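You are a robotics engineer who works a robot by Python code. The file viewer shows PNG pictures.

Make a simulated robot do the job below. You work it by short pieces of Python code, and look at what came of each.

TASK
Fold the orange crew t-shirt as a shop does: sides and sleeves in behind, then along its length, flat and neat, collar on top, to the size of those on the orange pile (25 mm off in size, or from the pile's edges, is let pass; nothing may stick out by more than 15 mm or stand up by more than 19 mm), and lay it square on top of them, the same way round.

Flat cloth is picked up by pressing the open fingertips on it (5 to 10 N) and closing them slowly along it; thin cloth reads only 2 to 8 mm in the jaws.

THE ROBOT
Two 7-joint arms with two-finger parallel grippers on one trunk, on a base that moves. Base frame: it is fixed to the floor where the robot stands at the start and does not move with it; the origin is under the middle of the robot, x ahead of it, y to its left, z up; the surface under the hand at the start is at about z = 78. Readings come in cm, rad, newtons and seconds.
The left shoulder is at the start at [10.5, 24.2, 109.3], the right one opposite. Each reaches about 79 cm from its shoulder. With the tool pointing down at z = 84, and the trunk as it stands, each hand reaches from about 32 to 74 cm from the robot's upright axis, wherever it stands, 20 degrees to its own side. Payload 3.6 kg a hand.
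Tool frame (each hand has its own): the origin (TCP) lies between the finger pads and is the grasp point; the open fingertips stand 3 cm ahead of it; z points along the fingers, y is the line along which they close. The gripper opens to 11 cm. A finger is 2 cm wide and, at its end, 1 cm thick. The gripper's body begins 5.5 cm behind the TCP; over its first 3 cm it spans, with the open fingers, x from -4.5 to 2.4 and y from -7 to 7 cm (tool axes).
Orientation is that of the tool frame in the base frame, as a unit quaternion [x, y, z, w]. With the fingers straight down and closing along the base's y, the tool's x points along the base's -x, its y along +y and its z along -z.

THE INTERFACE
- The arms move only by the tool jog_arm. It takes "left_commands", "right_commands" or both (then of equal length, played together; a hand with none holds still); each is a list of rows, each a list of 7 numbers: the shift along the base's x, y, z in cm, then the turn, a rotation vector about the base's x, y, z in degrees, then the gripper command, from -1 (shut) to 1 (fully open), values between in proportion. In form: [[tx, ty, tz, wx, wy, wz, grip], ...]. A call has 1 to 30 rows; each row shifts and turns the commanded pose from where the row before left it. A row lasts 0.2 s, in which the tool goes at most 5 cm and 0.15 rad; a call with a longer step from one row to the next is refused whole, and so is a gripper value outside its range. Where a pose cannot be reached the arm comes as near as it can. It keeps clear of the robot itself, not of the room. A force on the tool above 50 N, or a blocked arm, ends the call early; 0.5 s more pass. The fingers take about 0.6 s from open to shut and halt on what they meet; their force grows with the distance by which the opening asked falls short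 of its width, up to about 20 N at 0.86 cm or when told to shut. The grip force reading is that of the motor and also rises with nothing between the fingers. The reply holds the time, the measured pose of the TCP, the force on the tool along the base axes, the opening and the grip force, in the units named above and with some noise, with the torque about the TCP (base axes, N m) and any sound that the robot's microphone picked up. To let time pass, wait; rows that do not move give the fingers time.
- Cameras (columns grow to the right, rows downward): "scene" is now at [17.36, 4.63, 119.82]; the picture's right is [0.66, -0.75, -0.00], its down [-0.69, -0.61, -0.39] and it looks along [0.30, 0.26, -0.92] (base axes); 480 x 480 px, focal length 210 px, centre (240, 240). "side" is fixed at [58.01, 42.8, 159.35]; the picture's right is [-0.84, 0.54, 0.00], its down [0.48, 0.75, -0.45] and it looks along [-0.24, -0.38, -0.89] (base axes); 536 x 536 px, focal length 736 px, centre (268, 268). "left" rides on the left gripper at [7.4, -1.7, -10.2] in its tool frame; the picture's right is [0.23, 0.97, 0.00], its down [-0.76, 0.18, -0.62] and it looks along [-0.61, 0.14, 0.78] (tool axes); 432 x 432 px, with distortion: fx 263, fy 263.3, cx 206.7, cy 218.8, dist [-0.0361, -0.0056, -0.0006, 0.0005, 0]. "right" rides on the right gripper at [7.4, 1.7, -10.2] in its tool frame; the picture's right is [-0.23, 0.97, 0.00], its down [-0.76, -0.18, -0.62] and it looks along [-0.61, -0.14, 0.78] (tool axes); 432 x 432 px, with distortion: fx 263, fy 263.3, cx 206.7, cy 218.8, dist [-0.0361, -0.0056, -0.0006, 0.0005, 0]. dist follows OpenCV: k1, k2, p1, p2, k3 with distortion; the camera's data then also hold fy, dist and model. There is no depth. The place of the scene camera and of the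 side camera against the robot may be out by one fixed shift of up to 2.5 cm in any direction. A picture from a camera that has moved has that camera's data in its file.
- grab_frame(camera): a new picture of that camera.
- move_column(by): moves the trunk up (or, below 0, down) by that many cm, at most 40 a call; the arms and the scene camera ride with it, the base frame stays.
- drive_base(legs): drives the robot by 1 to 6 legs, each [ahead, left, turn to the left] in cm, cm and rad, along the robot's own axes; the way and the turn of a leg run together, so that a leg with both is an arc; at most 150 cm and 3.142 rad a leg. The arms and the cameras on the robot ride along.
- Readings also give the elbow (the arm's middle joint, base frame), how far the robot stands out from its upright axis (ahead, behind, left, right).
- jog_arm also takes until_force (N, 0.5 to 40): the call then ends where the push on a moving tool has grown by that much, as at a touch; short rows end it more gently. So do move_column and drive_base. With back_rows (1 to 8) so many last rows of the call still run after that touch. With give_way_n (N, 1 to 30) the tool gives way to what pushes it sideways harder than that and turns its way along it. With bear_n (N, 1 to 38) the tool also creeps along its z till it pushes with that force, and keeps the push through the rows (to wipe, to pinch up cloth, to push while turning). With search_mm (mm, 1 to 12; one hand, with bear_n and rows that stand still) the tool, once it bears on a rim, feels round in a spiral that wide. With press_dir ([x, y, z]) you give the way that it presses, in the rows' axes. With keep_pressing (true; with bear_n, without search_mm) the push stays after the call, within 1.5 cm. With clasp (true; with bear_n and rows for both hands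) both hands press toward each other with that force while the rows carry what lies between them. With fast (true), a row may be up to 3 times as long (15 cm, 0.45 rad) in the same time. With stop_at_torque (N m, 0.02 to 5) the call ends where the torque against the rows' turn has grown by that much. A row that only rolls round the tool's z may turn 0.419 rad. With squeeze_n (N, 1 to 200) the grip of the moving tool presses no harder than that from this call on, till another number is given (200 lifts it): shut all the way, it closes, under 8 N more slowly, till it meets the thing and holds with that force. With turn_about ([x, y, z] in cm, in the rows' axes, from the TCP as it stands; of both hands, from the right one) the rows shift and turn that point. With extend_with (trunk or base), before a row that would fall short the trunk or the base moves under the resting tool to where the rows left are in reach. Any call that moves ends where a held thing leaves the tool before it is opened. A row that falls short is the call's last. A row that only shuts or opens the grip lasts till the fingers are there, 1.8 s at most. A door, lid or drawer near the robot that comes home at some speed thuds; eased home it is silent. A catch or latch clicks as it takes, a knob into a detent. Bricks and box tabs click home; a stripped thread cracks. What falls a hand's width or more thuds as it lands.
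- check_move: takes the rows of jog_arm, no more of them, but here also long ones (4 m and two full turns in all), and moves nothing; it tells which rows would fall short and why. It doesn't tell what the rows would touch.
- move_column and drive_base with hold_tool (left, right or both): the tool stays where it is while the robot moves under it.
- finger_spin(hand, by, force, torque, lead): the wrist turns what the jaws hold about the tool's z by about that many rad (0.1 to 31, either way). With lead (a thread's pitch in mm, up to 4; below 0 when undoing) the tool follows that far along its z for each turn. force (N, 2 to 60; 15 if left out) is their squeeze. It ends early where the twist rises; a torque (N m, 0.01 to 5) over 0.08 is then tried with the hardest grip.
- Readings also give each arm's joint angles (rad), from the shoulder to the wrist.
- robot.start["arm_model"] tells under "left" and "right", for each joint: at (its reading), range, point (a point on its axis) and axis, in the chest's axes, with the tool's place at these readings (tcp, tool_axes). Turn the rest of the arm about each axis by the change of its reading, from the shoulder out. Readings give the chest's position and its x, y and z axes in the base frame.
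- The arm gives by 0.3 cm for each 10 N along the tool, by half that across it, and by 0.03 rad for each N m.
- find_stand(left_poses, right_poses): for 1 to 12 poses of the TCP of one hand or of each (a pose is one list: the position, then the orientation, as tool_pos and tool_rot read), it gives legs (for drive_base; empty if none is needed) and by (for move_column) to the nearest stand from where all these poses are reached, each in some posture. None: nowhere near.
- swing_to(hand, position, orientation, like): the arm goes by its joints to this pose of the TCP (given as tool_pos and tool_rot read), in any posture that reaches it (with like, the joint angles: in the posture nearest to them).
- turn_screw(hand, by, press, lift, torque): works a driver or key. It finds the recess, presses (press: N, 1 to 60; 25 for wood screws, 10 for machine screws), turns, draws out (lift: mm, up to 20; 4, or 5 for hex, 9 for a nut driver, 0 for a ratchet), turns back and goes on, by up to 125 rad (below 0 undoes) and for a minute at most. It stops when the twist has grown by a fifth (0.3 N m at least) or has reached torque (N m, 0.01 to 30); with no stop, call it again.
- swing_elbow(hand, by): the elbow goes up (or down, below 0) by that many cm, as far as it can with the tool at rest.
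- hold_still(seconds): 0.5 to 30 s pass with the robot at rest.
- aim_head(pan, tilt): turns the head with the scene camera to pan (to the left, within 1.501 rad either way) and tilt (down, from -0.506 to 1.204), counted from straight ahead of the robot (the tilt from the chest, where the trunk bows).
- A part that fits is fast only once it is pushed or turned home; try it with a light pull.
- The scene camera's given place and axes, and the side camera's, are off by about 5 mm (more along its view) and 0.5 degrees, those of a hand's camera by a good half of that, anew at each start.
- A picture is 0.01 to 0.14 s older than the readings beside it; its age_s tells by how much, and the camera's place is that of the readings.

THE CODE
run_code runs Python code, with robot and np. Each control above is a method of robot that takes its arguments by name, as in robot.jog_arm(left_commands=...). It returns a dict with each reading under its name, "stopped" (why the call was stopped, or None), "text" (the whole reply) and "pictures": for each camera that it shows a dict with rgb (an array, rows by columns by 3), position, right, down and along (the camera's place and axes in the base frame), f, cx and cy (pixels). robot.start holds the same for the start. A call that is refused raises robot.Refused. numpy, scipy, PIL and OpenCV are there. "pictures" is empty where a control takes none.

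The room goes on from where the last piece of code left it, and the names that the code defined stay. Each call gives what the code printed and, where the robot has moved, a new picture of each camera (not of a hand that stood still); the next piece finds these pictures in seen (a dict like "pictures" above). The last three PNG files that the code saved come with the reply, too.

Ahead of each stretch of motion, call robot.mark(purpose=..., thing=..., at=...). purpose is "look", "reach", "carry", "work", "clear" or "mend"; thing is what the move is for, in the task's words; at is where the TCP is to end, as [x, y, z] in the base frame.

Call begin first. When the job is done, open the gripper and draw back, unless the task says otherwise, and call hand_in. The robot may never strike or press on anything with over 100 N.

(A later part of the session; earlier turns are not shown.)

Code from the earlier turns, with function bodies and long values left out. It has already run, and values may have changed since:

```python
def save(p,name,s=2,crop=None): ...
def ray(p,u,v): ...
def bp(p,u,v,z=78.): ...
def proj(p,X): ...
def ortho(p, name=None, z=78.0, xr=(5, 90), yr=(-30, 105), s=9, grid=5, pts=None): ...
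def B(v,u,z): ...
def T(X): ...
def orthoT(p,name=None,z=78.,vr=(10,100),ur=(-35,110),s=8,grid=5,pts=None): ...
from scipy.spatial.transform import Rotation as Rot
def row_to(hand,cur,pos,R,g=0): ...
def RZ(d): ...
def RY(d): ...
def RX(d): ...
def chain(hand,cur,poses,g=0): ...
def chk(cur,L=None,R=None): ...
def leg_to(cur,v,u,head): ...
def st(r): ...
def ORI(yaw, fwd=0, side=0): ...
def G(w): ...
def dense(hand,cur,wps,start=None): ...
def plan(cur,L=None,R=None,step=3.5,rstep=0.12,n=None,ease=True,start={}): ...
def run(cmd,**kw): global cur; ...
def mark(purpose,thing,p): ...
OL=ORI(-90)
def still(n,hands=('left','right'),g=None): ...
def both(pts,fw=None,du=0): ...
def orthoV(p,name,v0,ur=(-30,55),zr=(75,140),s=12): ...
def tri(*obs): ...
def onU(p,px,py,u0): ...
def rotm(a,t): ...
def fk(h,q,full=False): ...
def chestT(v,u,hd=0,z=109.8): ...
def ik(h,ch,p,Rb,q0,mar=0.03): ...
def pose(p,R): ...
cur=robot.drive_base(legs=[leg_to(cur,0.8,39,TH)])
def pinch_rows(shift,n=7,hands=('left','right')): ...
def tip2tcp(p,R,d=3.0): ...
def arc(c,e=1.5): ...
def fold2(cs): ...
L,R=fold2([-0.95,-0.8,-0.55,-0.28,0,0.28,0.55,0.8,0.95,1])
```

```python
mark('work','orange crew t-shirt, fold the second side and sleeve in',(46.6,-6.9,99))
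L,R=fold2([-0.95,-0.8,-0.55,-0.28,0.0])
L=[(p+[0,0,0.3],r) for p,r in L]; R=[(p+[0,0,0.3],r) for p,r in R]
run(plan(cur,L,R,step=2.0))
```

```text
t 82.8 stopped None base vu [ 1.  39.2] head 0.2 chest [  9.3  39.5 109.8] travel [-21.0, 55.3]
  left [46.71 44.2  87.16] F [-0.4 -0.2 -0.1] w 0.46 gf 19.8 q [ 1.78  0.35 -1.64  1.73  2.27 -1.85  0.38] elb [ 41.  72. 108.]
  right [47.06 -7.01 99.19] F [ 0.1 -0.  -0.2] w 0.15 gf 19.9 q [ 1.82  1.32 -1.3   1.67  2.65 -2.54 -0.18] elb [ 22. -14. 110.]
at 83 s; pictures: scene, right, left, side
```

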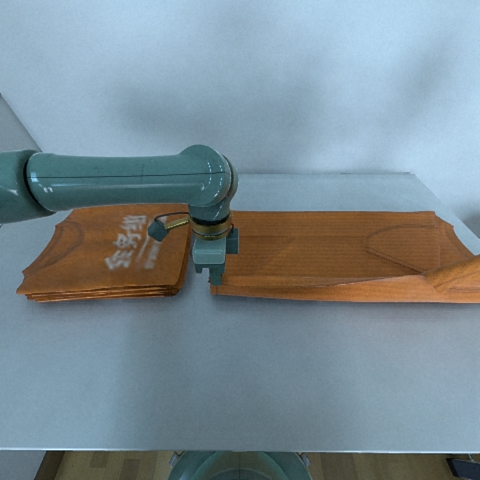

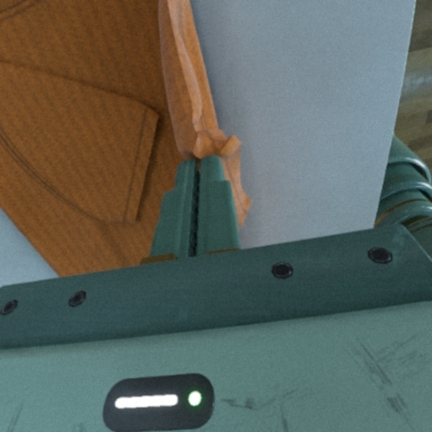

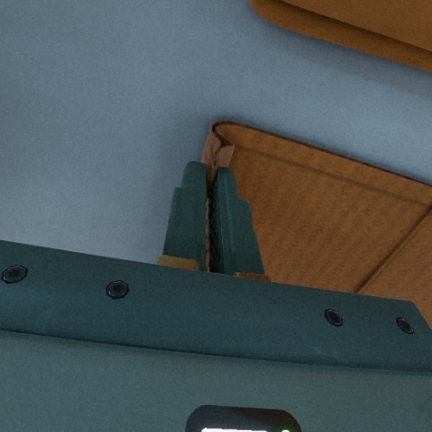

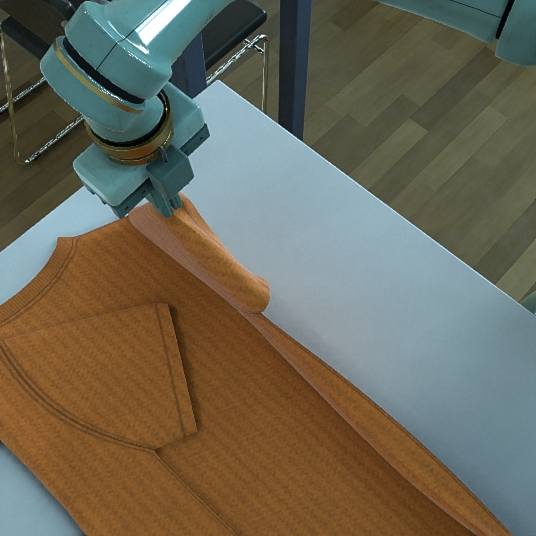

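```python
S9=dict(seen)
L,R=fold2([0.28,0.55,0.8,0.95])
run(plan(cur,L,R,step=2.2))
S10={k:robot.grab_frame(camera=k)['pictures'][k] for k in ('left','right','scene','side')}
orthoT(S10['scene'],'a.png',z=78.9,vr=(35,80),ur=(-25,55),s=14)
orthoT(S10['side'],'b.png',z=78.9,vr=(35,80),ur=(-25,55),s=14)
save(S9['scene'],'c.png',4,(190,195,480,320))
```

```text
t 86.7 stopped stopped in row 1 (right hand): the held thing left the tool; the commanded pose is now the measured one base vu [ 1.  39.2] head 0.2 chest [  9.4  39.5 109.8] travel [-21.1, 55.2]
  left [46.9  44.17 87.17] F [ 0.3 -0.4 -0.6] w 0.46 gf 19.7 q [ 1.78  0.35 -1.64  1.72  2.28 -1.85  0.37] elb [ 41.  72. 108.]
  right [47.42 -7.03 99.11] F [ 0.1 -0.2  0. ] w 0.0 gf 16.1 q [ 1.82  1.31 -1.3   1.65  2.65 -2.53 -0.19] elb [ 22. -14. 110.]
at 87 s; pictures: scene, right, side, a.png, b.png, c.png
```

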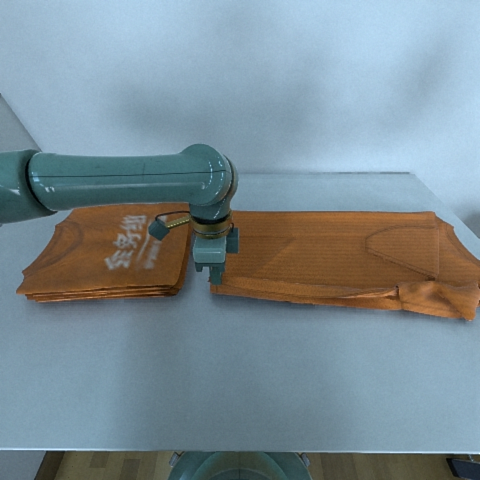

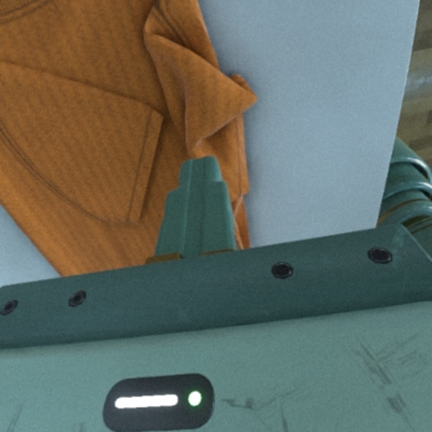

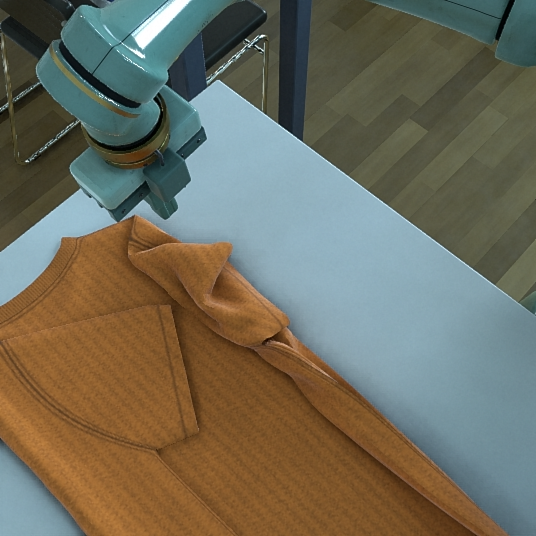

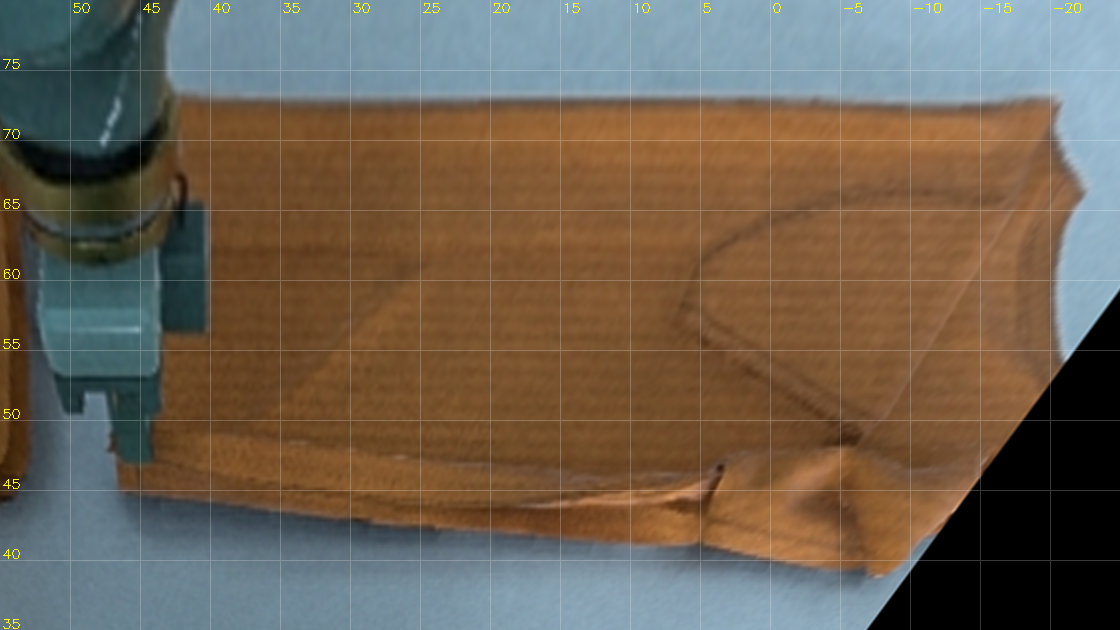

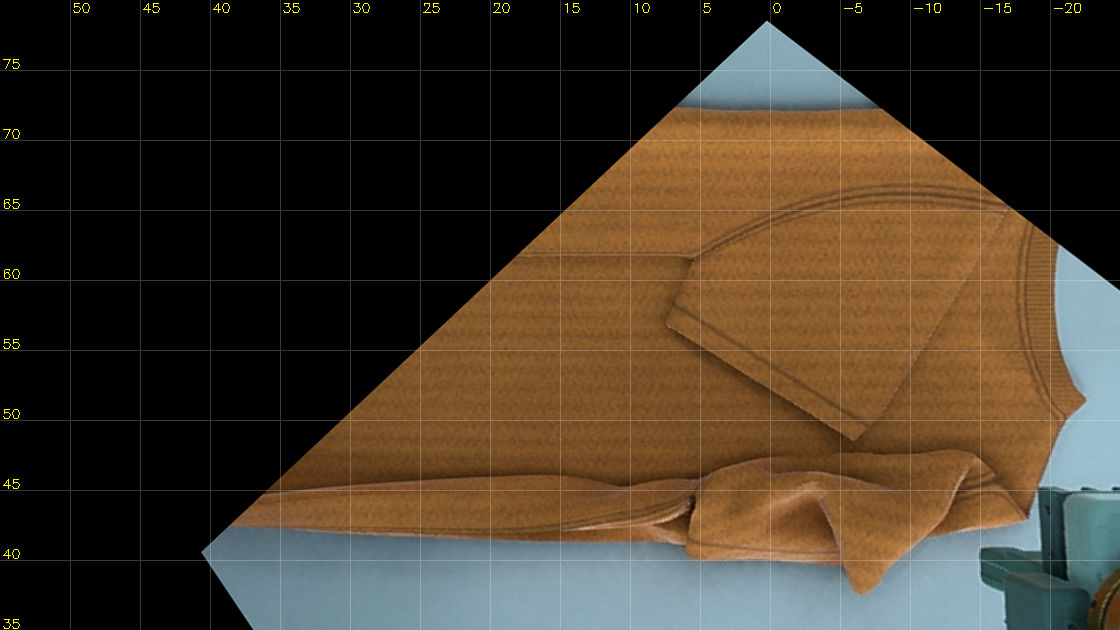

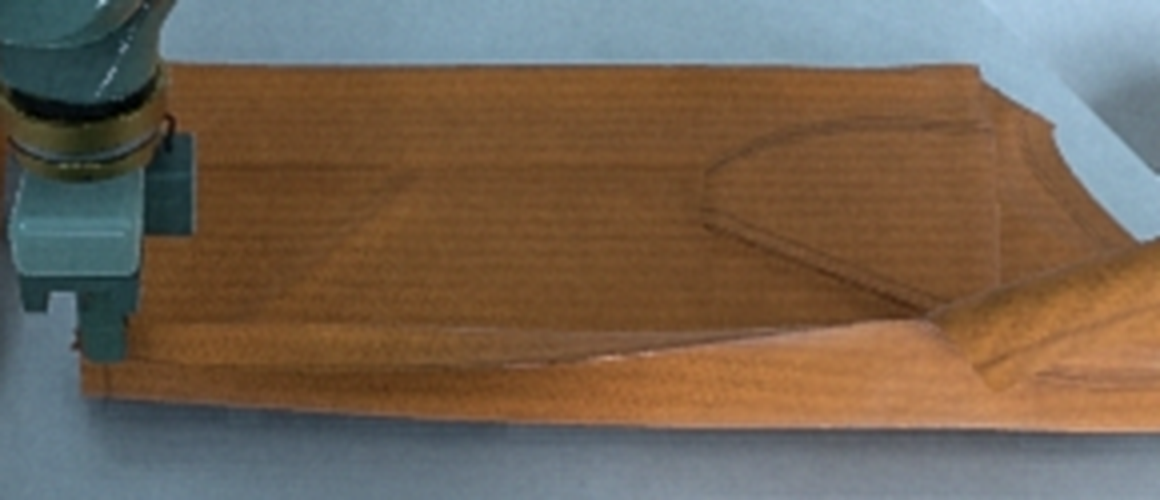

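```python
save(S10['right'],'a.png',5,(110,0,290,260)); save(S10['side'],'b.png',6,(115,200,305,380)); save(S10['scene'],'c.png',10,(375,265,480,335))
```

```text
at 87 s; pictures: a.png, b.png, c.png
```

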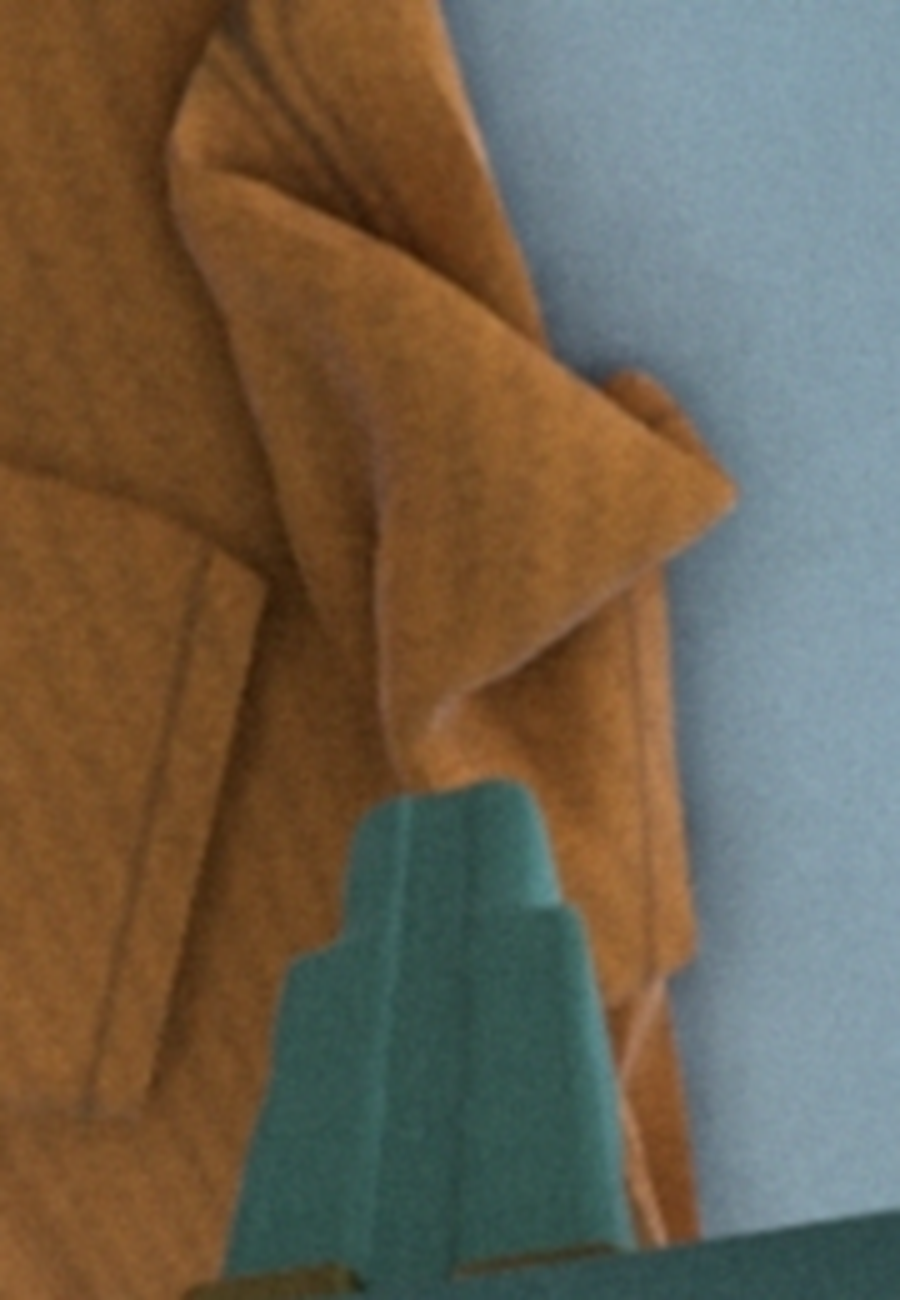

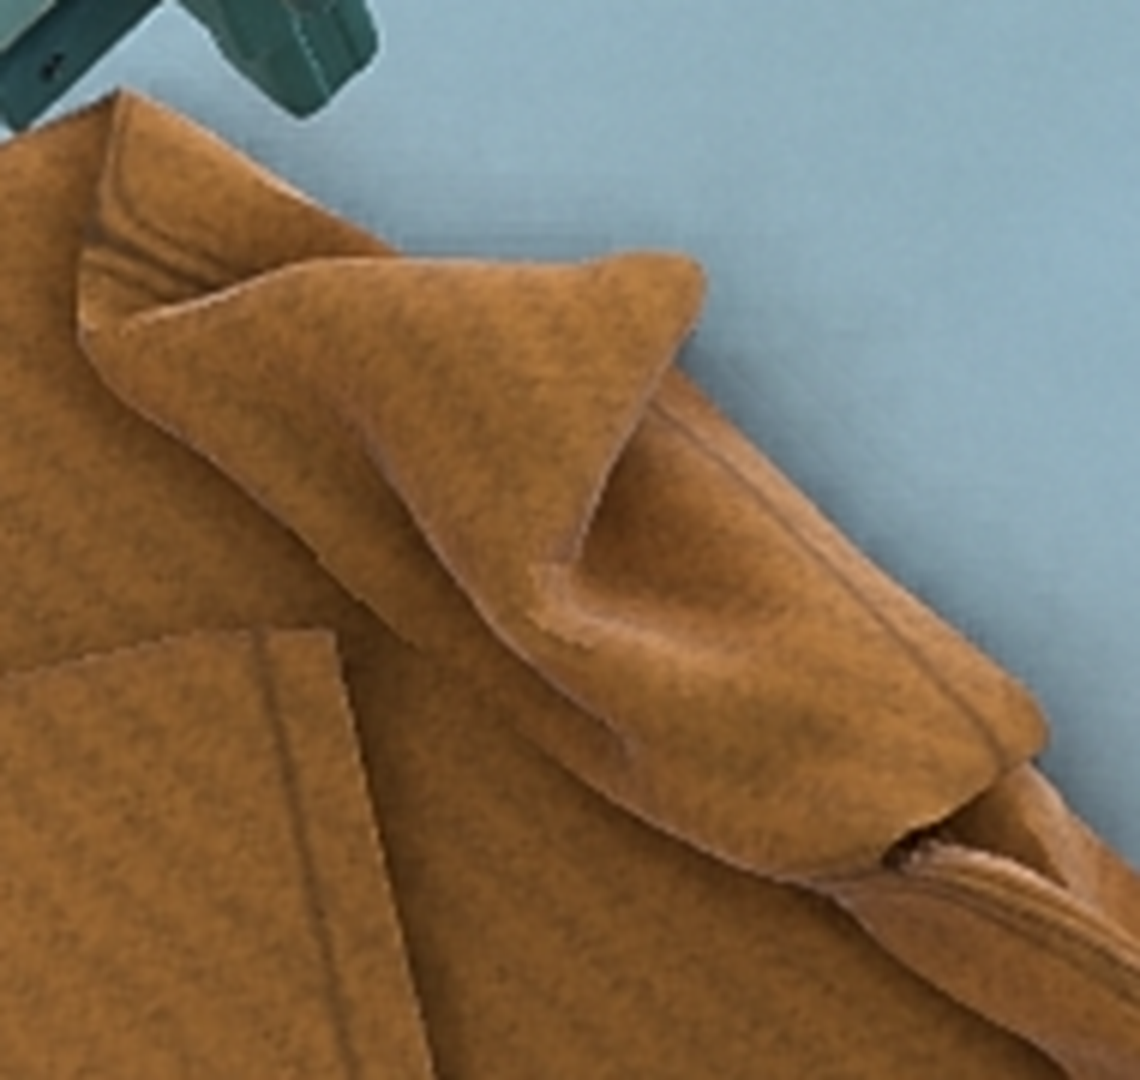

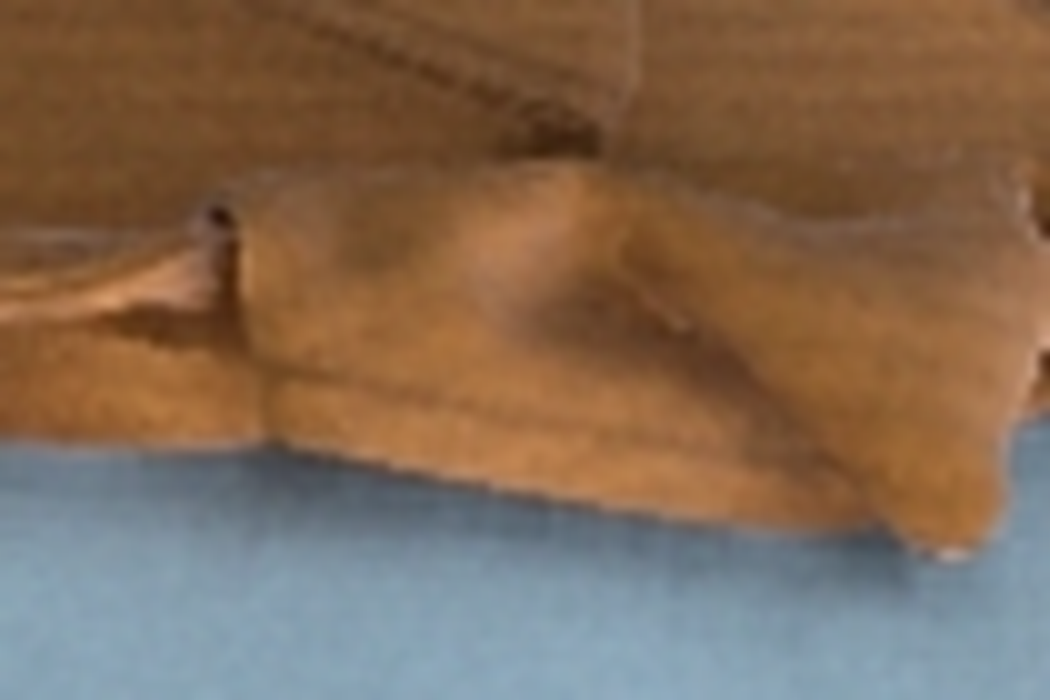

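```python
pr,ps_=S10['right'],S10['side']
fa=[((163,115),(170.8,305.5)),((138.5,222),(198.5,437))]
for a,b in fa: print(T(bp(pr,*a,79.3)).round(2),T(bp(ps_,*b,79.3)).round(2))
off=np.mean([bp(pr,*a,79.3)-bp(ps_,*b,79.3) for a,b in fa],0); print(T(off))
sd=dict(ps_); sd['position']=np.array(ps_['position'])+off
for nm,a,b in (('peak',(257.4,99),(231.7,244.7)),('lower corner',(248,192),(289,323)),('tent',(196,146),(208,296)),('top edge bend',(144,33),(128.5,254))):
    print(nm,tri((pr,*a),(sd,*b)))
print('tip on table',T(bp(pr,236,75,78.6)).round(2))
for px in ((198,0),(207,35),(218,66),(249,235)): print('body fold',T(bp(pr,*px,79.0)).round(2))
for px in ((243,115),(244,150),(248,185)): print('sleeve hem',[T(bp(pr,*px,z)).round(1)[:2] for z in (79,80,81)])
orthoT(pr,'a.png',z=80,vr=(34,56),ur=(-18,10),s=36,grid=1)
```

```text
[50.43 -6.6  79.3 ] [48.63 -5.62 79.3 ]
[58.56  6.45 79.3 ] [57.36  8.03 79.3 ]
[ 1.50133897 -1.27998119  0.        ]
peak (array([40.37, -6.3 , 81.95]), array([0.12, 0.12]))
lower corner (array([42.7 ,  5.22, 80.68]), array([0.09, 0.09]))
tent (array([47.43, -3.38, 82.64]), array([0.3, 0.3]))
top edge bend (array([ 49.51, -14.29,  82.  ]), array([0.08, 0.08]))
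tip on table [41.71 -8.38 78.6 ]
body fold [ 44.12 -15.49  79.  ]
body fold [ 43.95 -12.64  79.  ]
body fold [43.46 -9.75 79.  ]
body fold [43.49 14.25 79.  ]
sleeve hem [array([41.7, -4.2]), array([41.8, -4.5]), array([42. , -4.8])]
sleeve hem [array([42.2,  0.1]), array([42.3, -0.4]), array([42.5, -0.9])]
sleeve hem [array([42.4,  5.2]), array([42.5,  4.6]), array([42.7,  3.9])]
at 87 s; pictures: a.png
```

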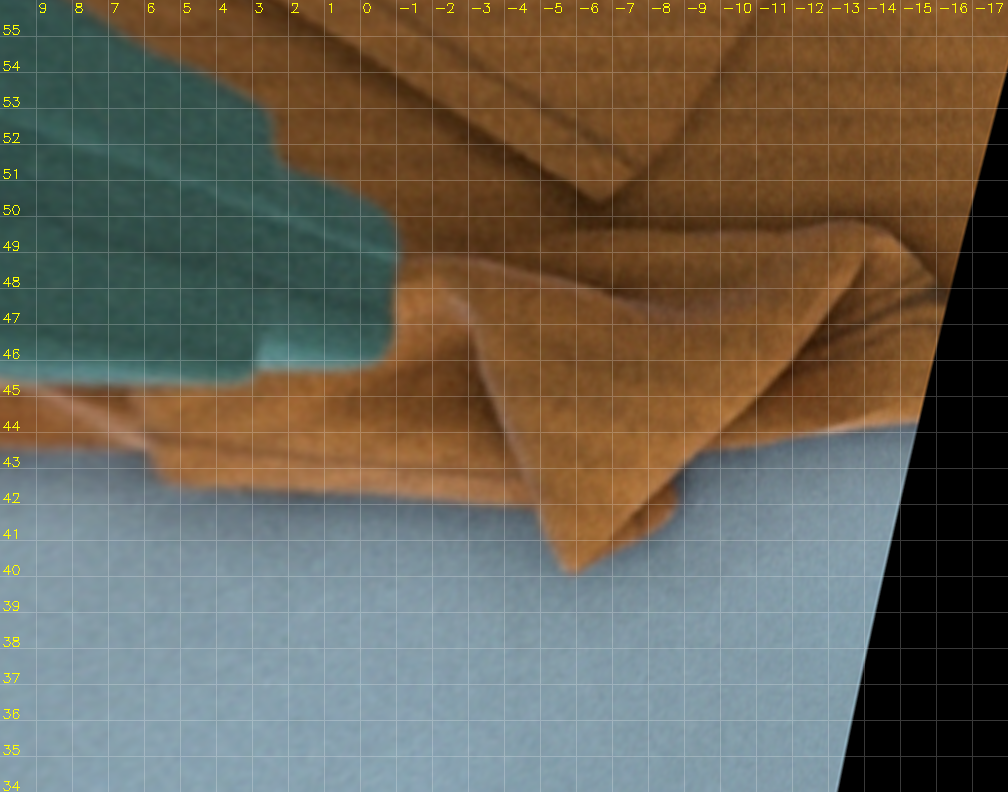

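```python
mark('mend','orange crew t-shirt, slipped sleeve corner',(42,-6.6,82.8))
O0=ORI(0)
cmd=plan(cur,R=[([42,-6.6,87.5],O0,G(6.5))],step=3,rstep=0.14); t=robot.check_move(**cmd)['text']; print(t)
if t.startswith('every'):
    run(cmd)
    p=robot.grab_frame(camera='right')['pictures']['right']; S11=p
    save(p,'a.png',3,(60,40,380,290))
    print(proj(p,B(40.37,-6.3,81.95)),proj(p,B(41.7,-8.4,78.6)))
```

```text
every row is in reach
t 90.1 stopped None base vu [ 1.  39.2] head 0.2 chest [  9.3  39.5 109.8] travel [-21.1, 55.2]
  left [46.88 44.16 87.19] F [ 0.2 -0.  -0.5] w 0.46 gf 20.5 q [ 1.78  0.35 -1.64  1.72  2.28 -1.85  0.37] elb [ 41.  72. 108.]
  right [41.91 -6.69 87.47] F [0.5 0.2 0.5] w 6.57 gf 0.0 q [ 1.54  1.57 -1.39  1.98  2.09 -1.8   0.99] elb [ 14. -16. 109.]
(array(205.98116896), array(133.88371986)) (array(183.19274377), array(140.55839913))
at 90 s; pictures: scene, right, side, a.png
```

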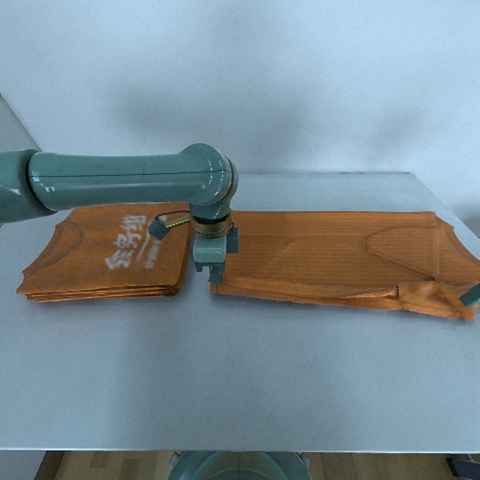

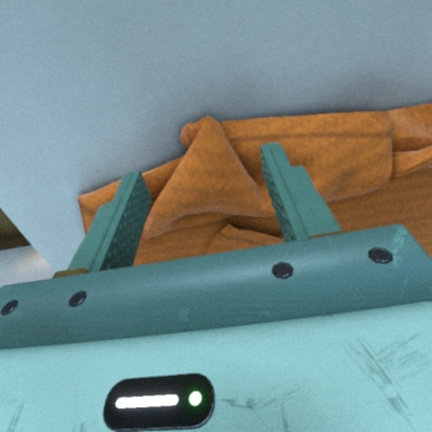

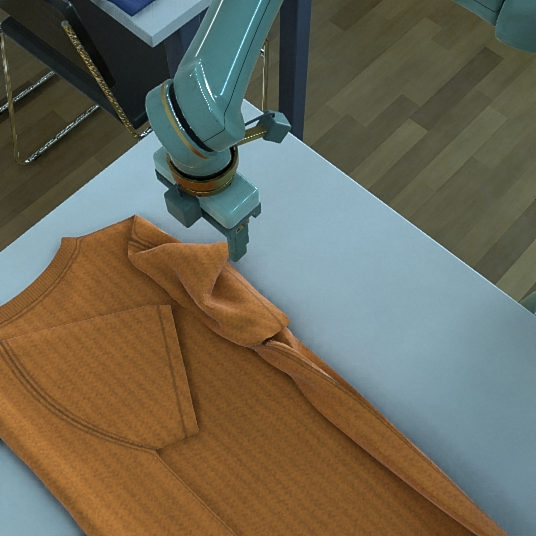

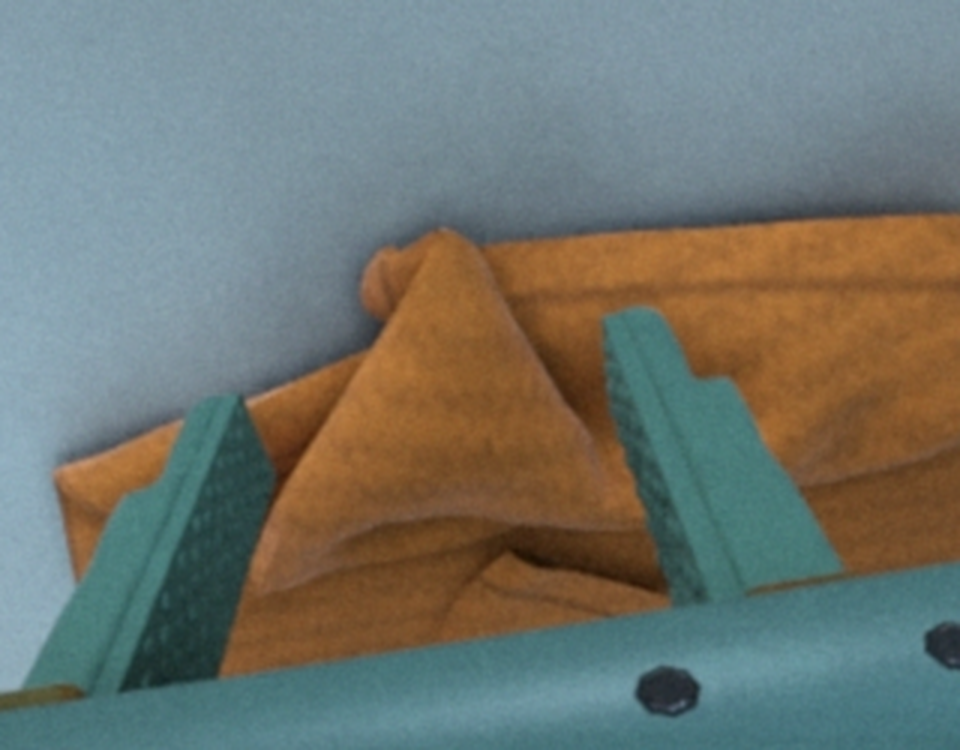

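```python
p=S11; Rt=Rot.from_quat(cur['right_tool_rot']); tp=np.array(cur['right_tool_pos']); w=cur['right_grip_width']
for nm,loc in (('+y near',(0.9,w/2,3)),('+y far',(-0.9,w/2,3)),('-y near',(0.9,-w/2,3)),('-y far',(-0.9,-w/2,3))):
    print(nm,np.round(proj(p,tp+Rt.apply(loc)),1))
print('seen +y near',(60+604/3,40+318/3),'-y near',(60+240/3,40+396/3),'-y far',(60+275/3,40+470/3))
print('peak',T(bp(p,207,116,82)).round(2),'tip',T(bp(p,182,131,78.7)).round(2),'fold corner',T(bp(p,79,197,78.8)).round(2),'fold',T(bp(p,180,157,79)).round(2),'sleeveN tip',T(bp(p,230,224,79.3)).round(2))
print('hem',[T(bp(p,*q,79.6)).round(2) for q in ((225,121),(300,114),(385,111))])
```

```text
+y near [261.1 150.6]
+y far [264.3 179. ]
-y near [146.4 175.2]
-y far [157.1 200.4]
seen +y near (261.33333333333337, 146.0) -y near (140.0, 172.0) -y far (151.66666666666669, 196.66666666666666)
peak [39.32 -5.99 82.  ] tip [40.94 -8.26 78.7 ] fold corner [ 44.36 -18.7   78.8 ] fold [42.76 -8.94 79.  ] sleeveN tip [50.03 -6.36 79.3 ]
hem [array([40.66, -5.03, 79.6 ]), array([4.135e+01, 1.000e-02, 7.960e+01]), array([42.4 ,  5.73, 79.6 ])]
at 90 s; pictures: none, as the robot has not moved
```

```python
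run(plan(cur,R=[([41.5,-6.5,82.6],O0)],step=2))
c=still(8,('right',),g=-1); c['right_commands'].append([0,0,0,0,0,0,-1])
run(c,squeeze_n=9)
save(robot.grab_frame(camera='right')['pictures']['right'],'a.png',4,(100,70,320,270))
```

```text
t 91.5 stopped None base vu [ 1.  39.2] head 0.2 chest [  9.3  39.5 109.8] travel [-21.1, 55.2]
  left [46.89 44.16 87.19] F [ 0.2 -0.1 -0.2] w 0.46 gf 20.2 q [ 1.78  0.35 -1.64  1.72  2.28 -1.85  0.37] elb [ 41.  72. 108.]
  right [41.5  -6.45 82.66] F [0.2 0.  0.3] w 6.57 gf 0.0 q [ 1.45  1.55 -1.46  1.97  1.95 -1.61  0.92] elb [ 15. -16. 108.]
t 100.7 stopped None base vu [ 1.  39.2] head 0.2 chest [  9.3  39.5 109.8] travel [-21.1, 55.2]
  left [46.88 44.16 87.19] F [ 0.3  0.  -0.3] w 0.46 gf 19.6 q [ 1.78  0.35 -1.64  1.72  2.28 -1.85  0.37] elb [ 41.  72. 108.]
  right [41.5  -6.41 82.66] F [ 0.2 -0.6  0.3] w 0.42 gf 8.6 q [ 1.45  1.55 -1.45  1.97  1.95 -1.61  0.91] elb [ 15. -16. 108.]
at 101 s; pictures: scene, right, side, a.png
```

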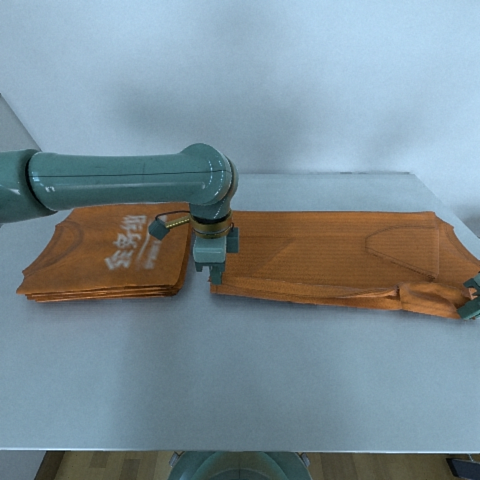

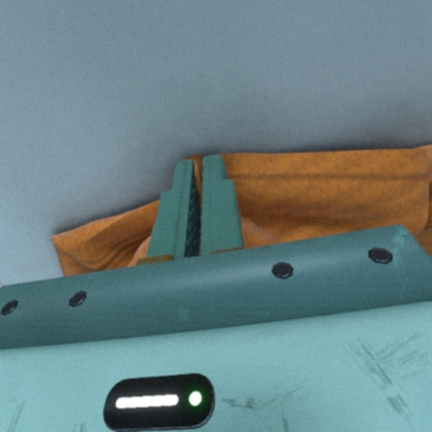

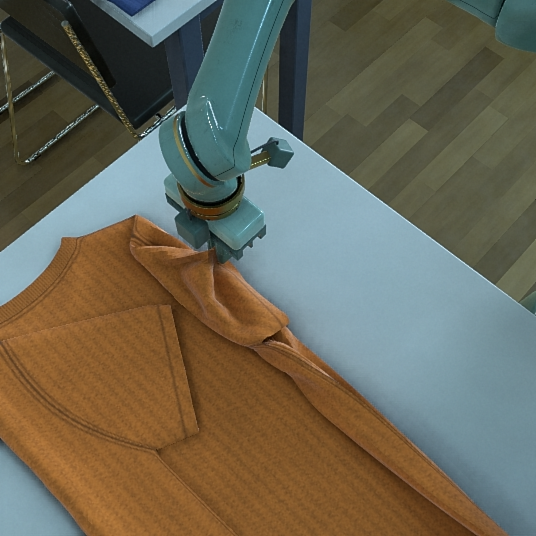

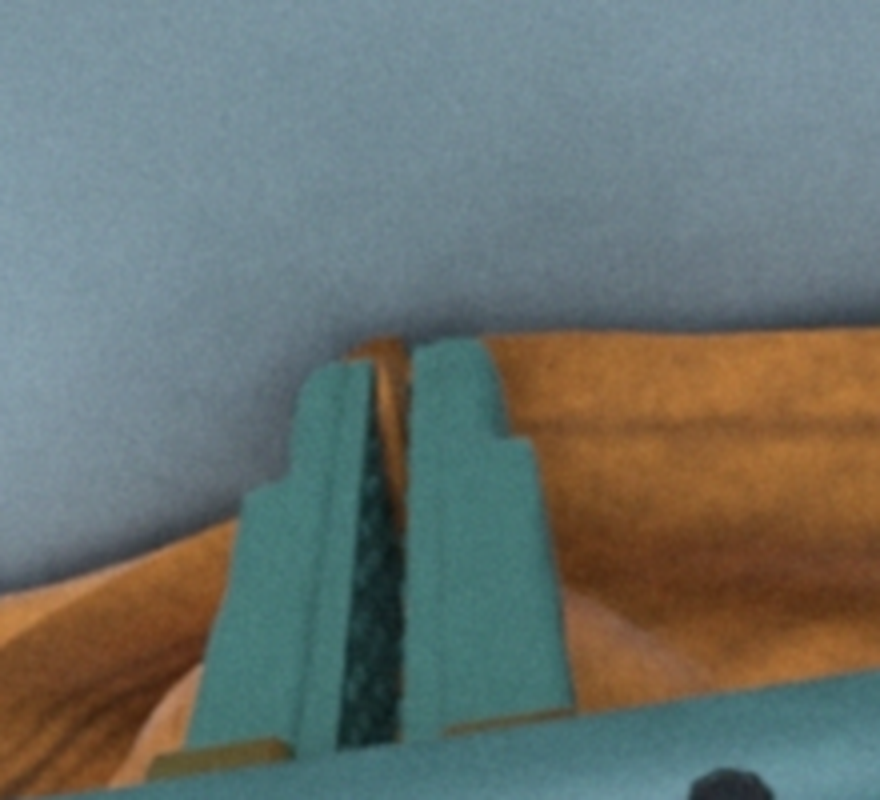

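```python
mark('mend','orange crew t-shirt, lift the sleeve again',(48,-7.8,98.5))
cmd=plan(cur,R=[([42,-6.8,89],O0),([44.5,-7.5,96],O0),([48,-7.8,98.3],ORI(0,-3))],step=2); t=robot.check_move(**cmd)['text']; print(t)
if t.startswith('every'):
    run(cmd)
    save(robot.grab_frame(camera='side')['pictures']['side'],'a.png',3,(60,130,400,420))
```

```text
every row is in reach
t 103.7 stopped None base vu [ 1.  39.2] head 0.2 chest [  9.3  39.5 109.8] travel [-21.1, 55.2]
  left [46.88 44.16 87.19] F [ 0.1 -0.2 -0.2] w 0.46 gf 20.0 q [ 1.78  0.35 -1.64  1.72  2.28 -1.85  0.37] elb [ 41.  72. 108.]
  right [48.09 -7.84 98.36] F [0.  0.9 0.2] w 0.42 gf 8.3 q [ 1.81  1.32 -1.31  1.65  2.52 -2.4   1.25] elb [ 22. -14. 110.]
at 104 s; pictures: scene, right, side, a.png
```

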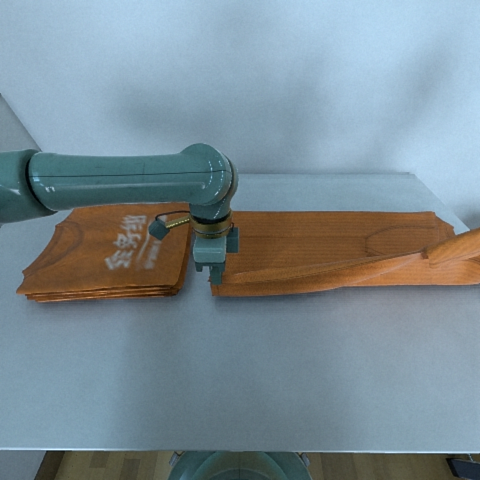

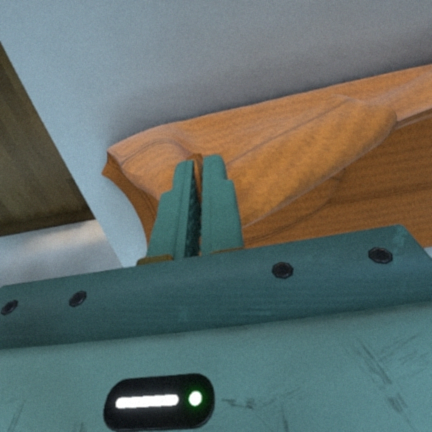

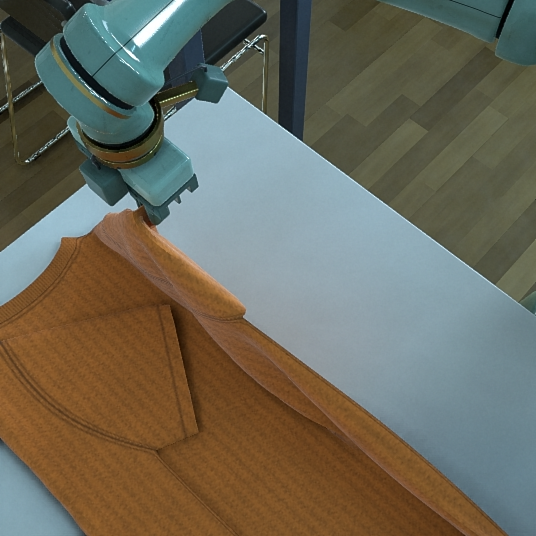

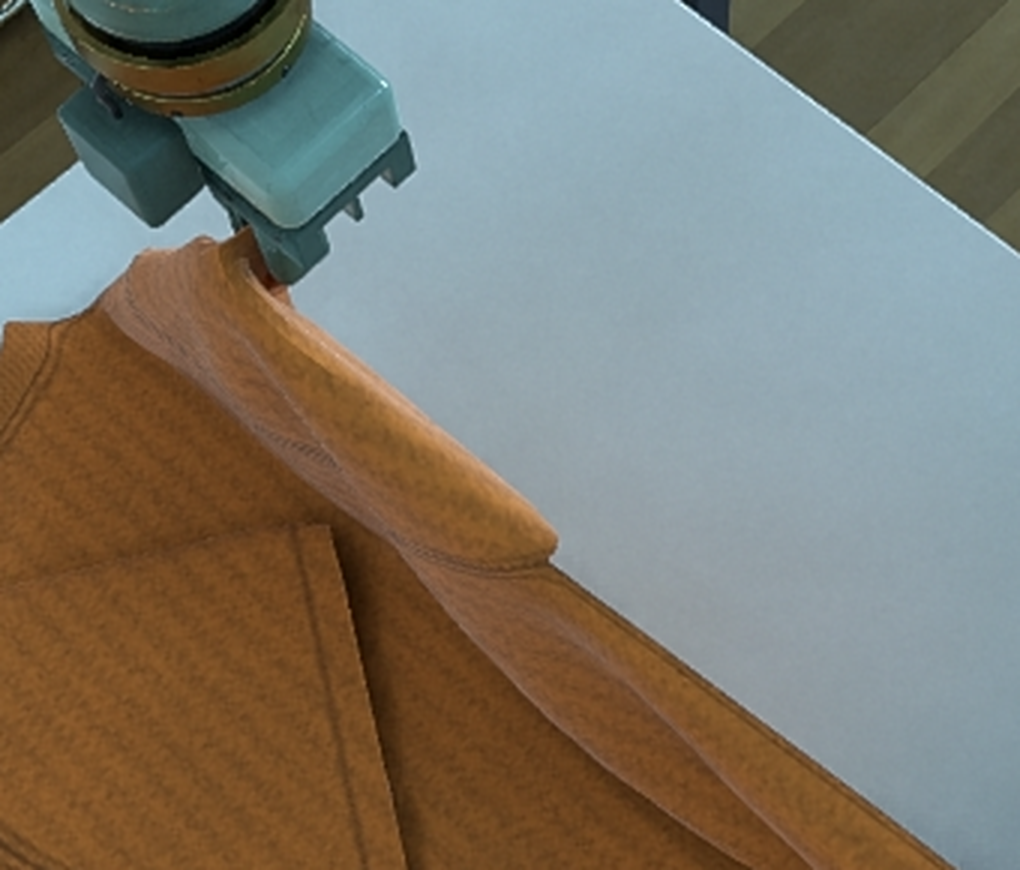

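```python
S12={k:robot.grab_frame(camera=k)['pictures'][k] for k in ('left','right','scene','side')}
orthoT(S12['scene'],'a.png',z=78.9,vr=(38,78),ur=(-25,55),s=14,grid=2)
orthoT(S12['right'],'b.png',z=78.9,vr=(38,70),ur=(-28,22),s=22,grid=2)
save(S12['scene'],'c.png',6,(300,200,480,310))
```

```text
at 105 s; pictures: a.png, b.png, c.png
```

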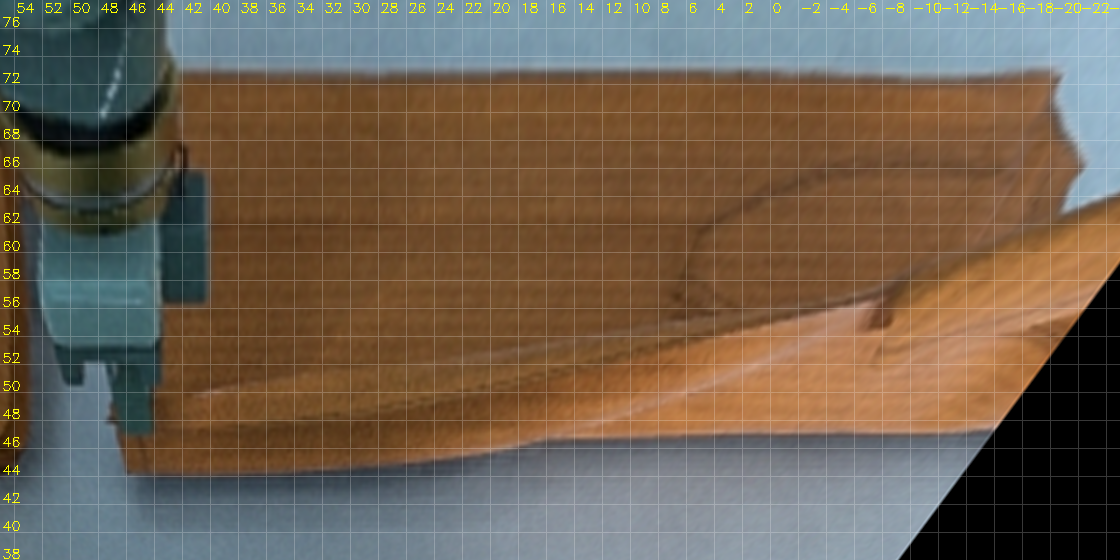

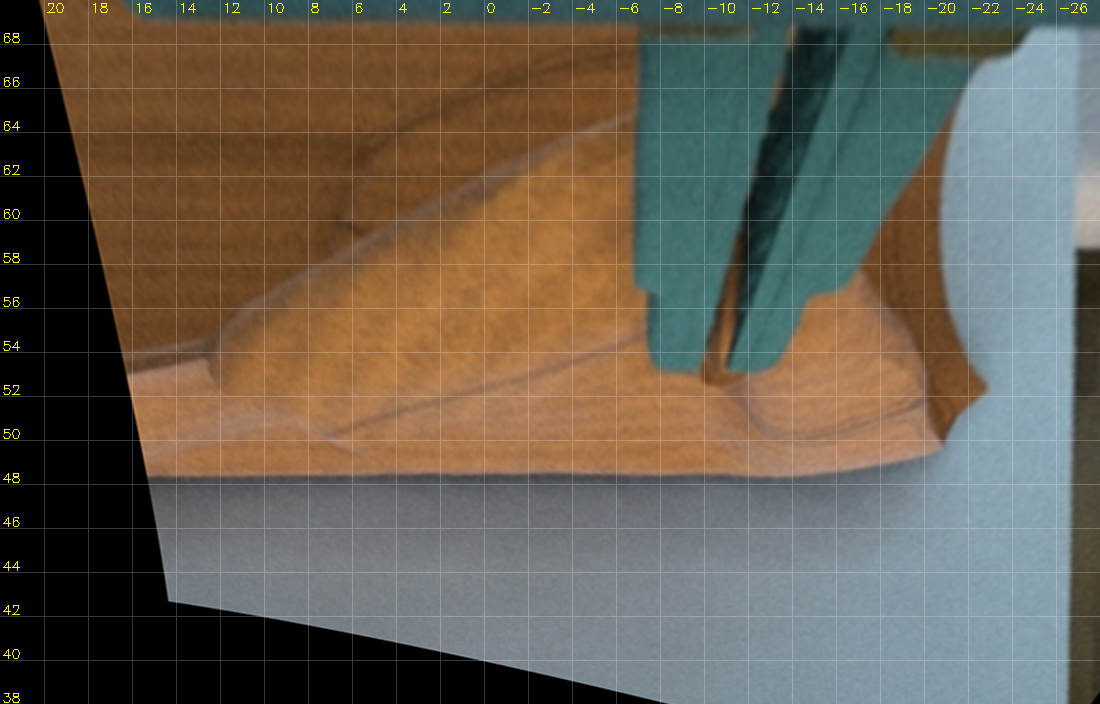

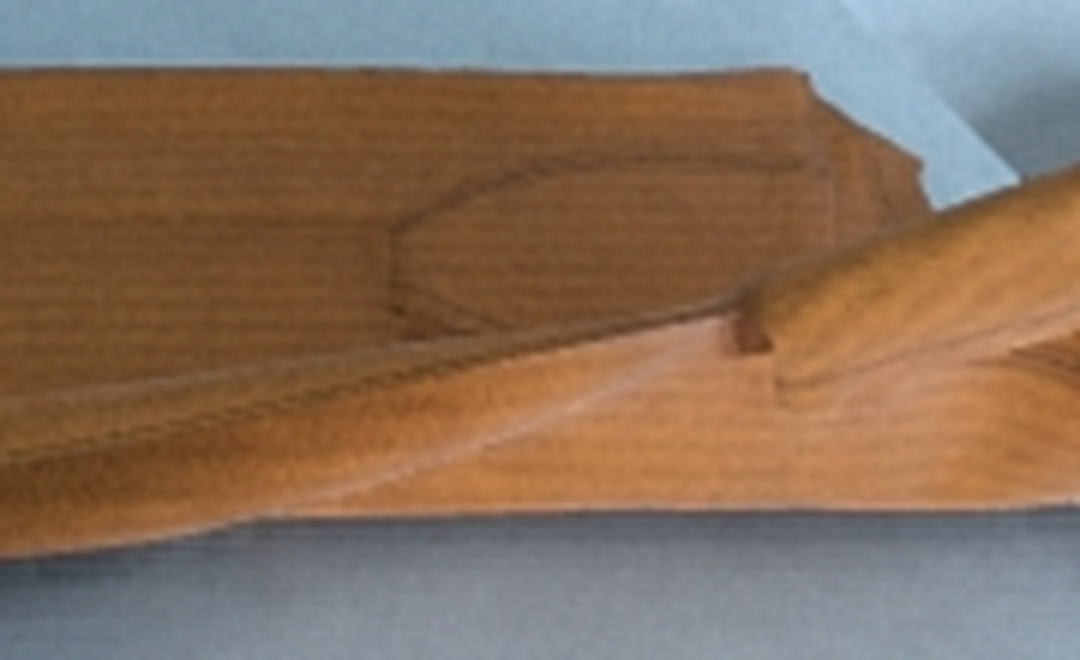

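```python
mark('work','orange crew t-shirt, fold the second side and sleeve in',(60.5,-7.8,84))
def TP(p,R): return (tip2tcp(p,R),R)
L=[TP([47.6,44.2,83.8],ORI(-90,-14)),TP([49,44.25,83.0],ORI(-90,-20)),TP([50.3,44.3,81.8],ORI(-90,-26)),TP([51.2,44.3,80.8],ORI(-90,-30))]
R=[TP([50.5,-7.8,91.5],ORI(0,-6)),TP([54,-7.8,88.3],ORI(0,-11)),TP([57.4,-7.8,84.6],ORI(0,-16)),TP([59.5,-7.8,81.8],ORI(0,-19))]
cmd=plan(cur,L,R,step=1.8); t=robot.check_move(**cmd)['text']; print(t)
def grab(): return {k:robot.grab_frame(camera=k)['pictures'][k] for k in ('left','right','scene','side')}
if t.startswith('every'):
    run(cmd); S13=grab()
    orthoT(S13['scene'],'a.png',z=79.1,vr=(38,78),ur=(-25,55),s=14,grid=2)
    orthoT(S13['side'],'b.png',z=79.1,vr=(38,78),ur=(-25,55),s=14,grid=2)
```

```text
every row is in reach
t 108.2 stopped None base vu [ 1.  39.2] head 0.2 chest [  9.3  39.5 109.8] travel [-21.1, 55.2]
  left [52.71 44.34 83.42] F [ 0.2 -0.4 -0.5] w 0.42 gf 20.1 q [ 1.68  0.12 -1.67  1.01  2.68 -2.15  0.07] elb [ 42.  65. 105.]
  right [60.4  -7.85 84.57] F [-0.1  0.2  0.1] w 0.42 gf 8.5 q [ 1.65  0.54 -1.32  0.31  2.11 -2.28  0.58] elb [ 39.   2. 105.]
at 109 s; pictures: scene, right, left, side, a.png, b.png
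```

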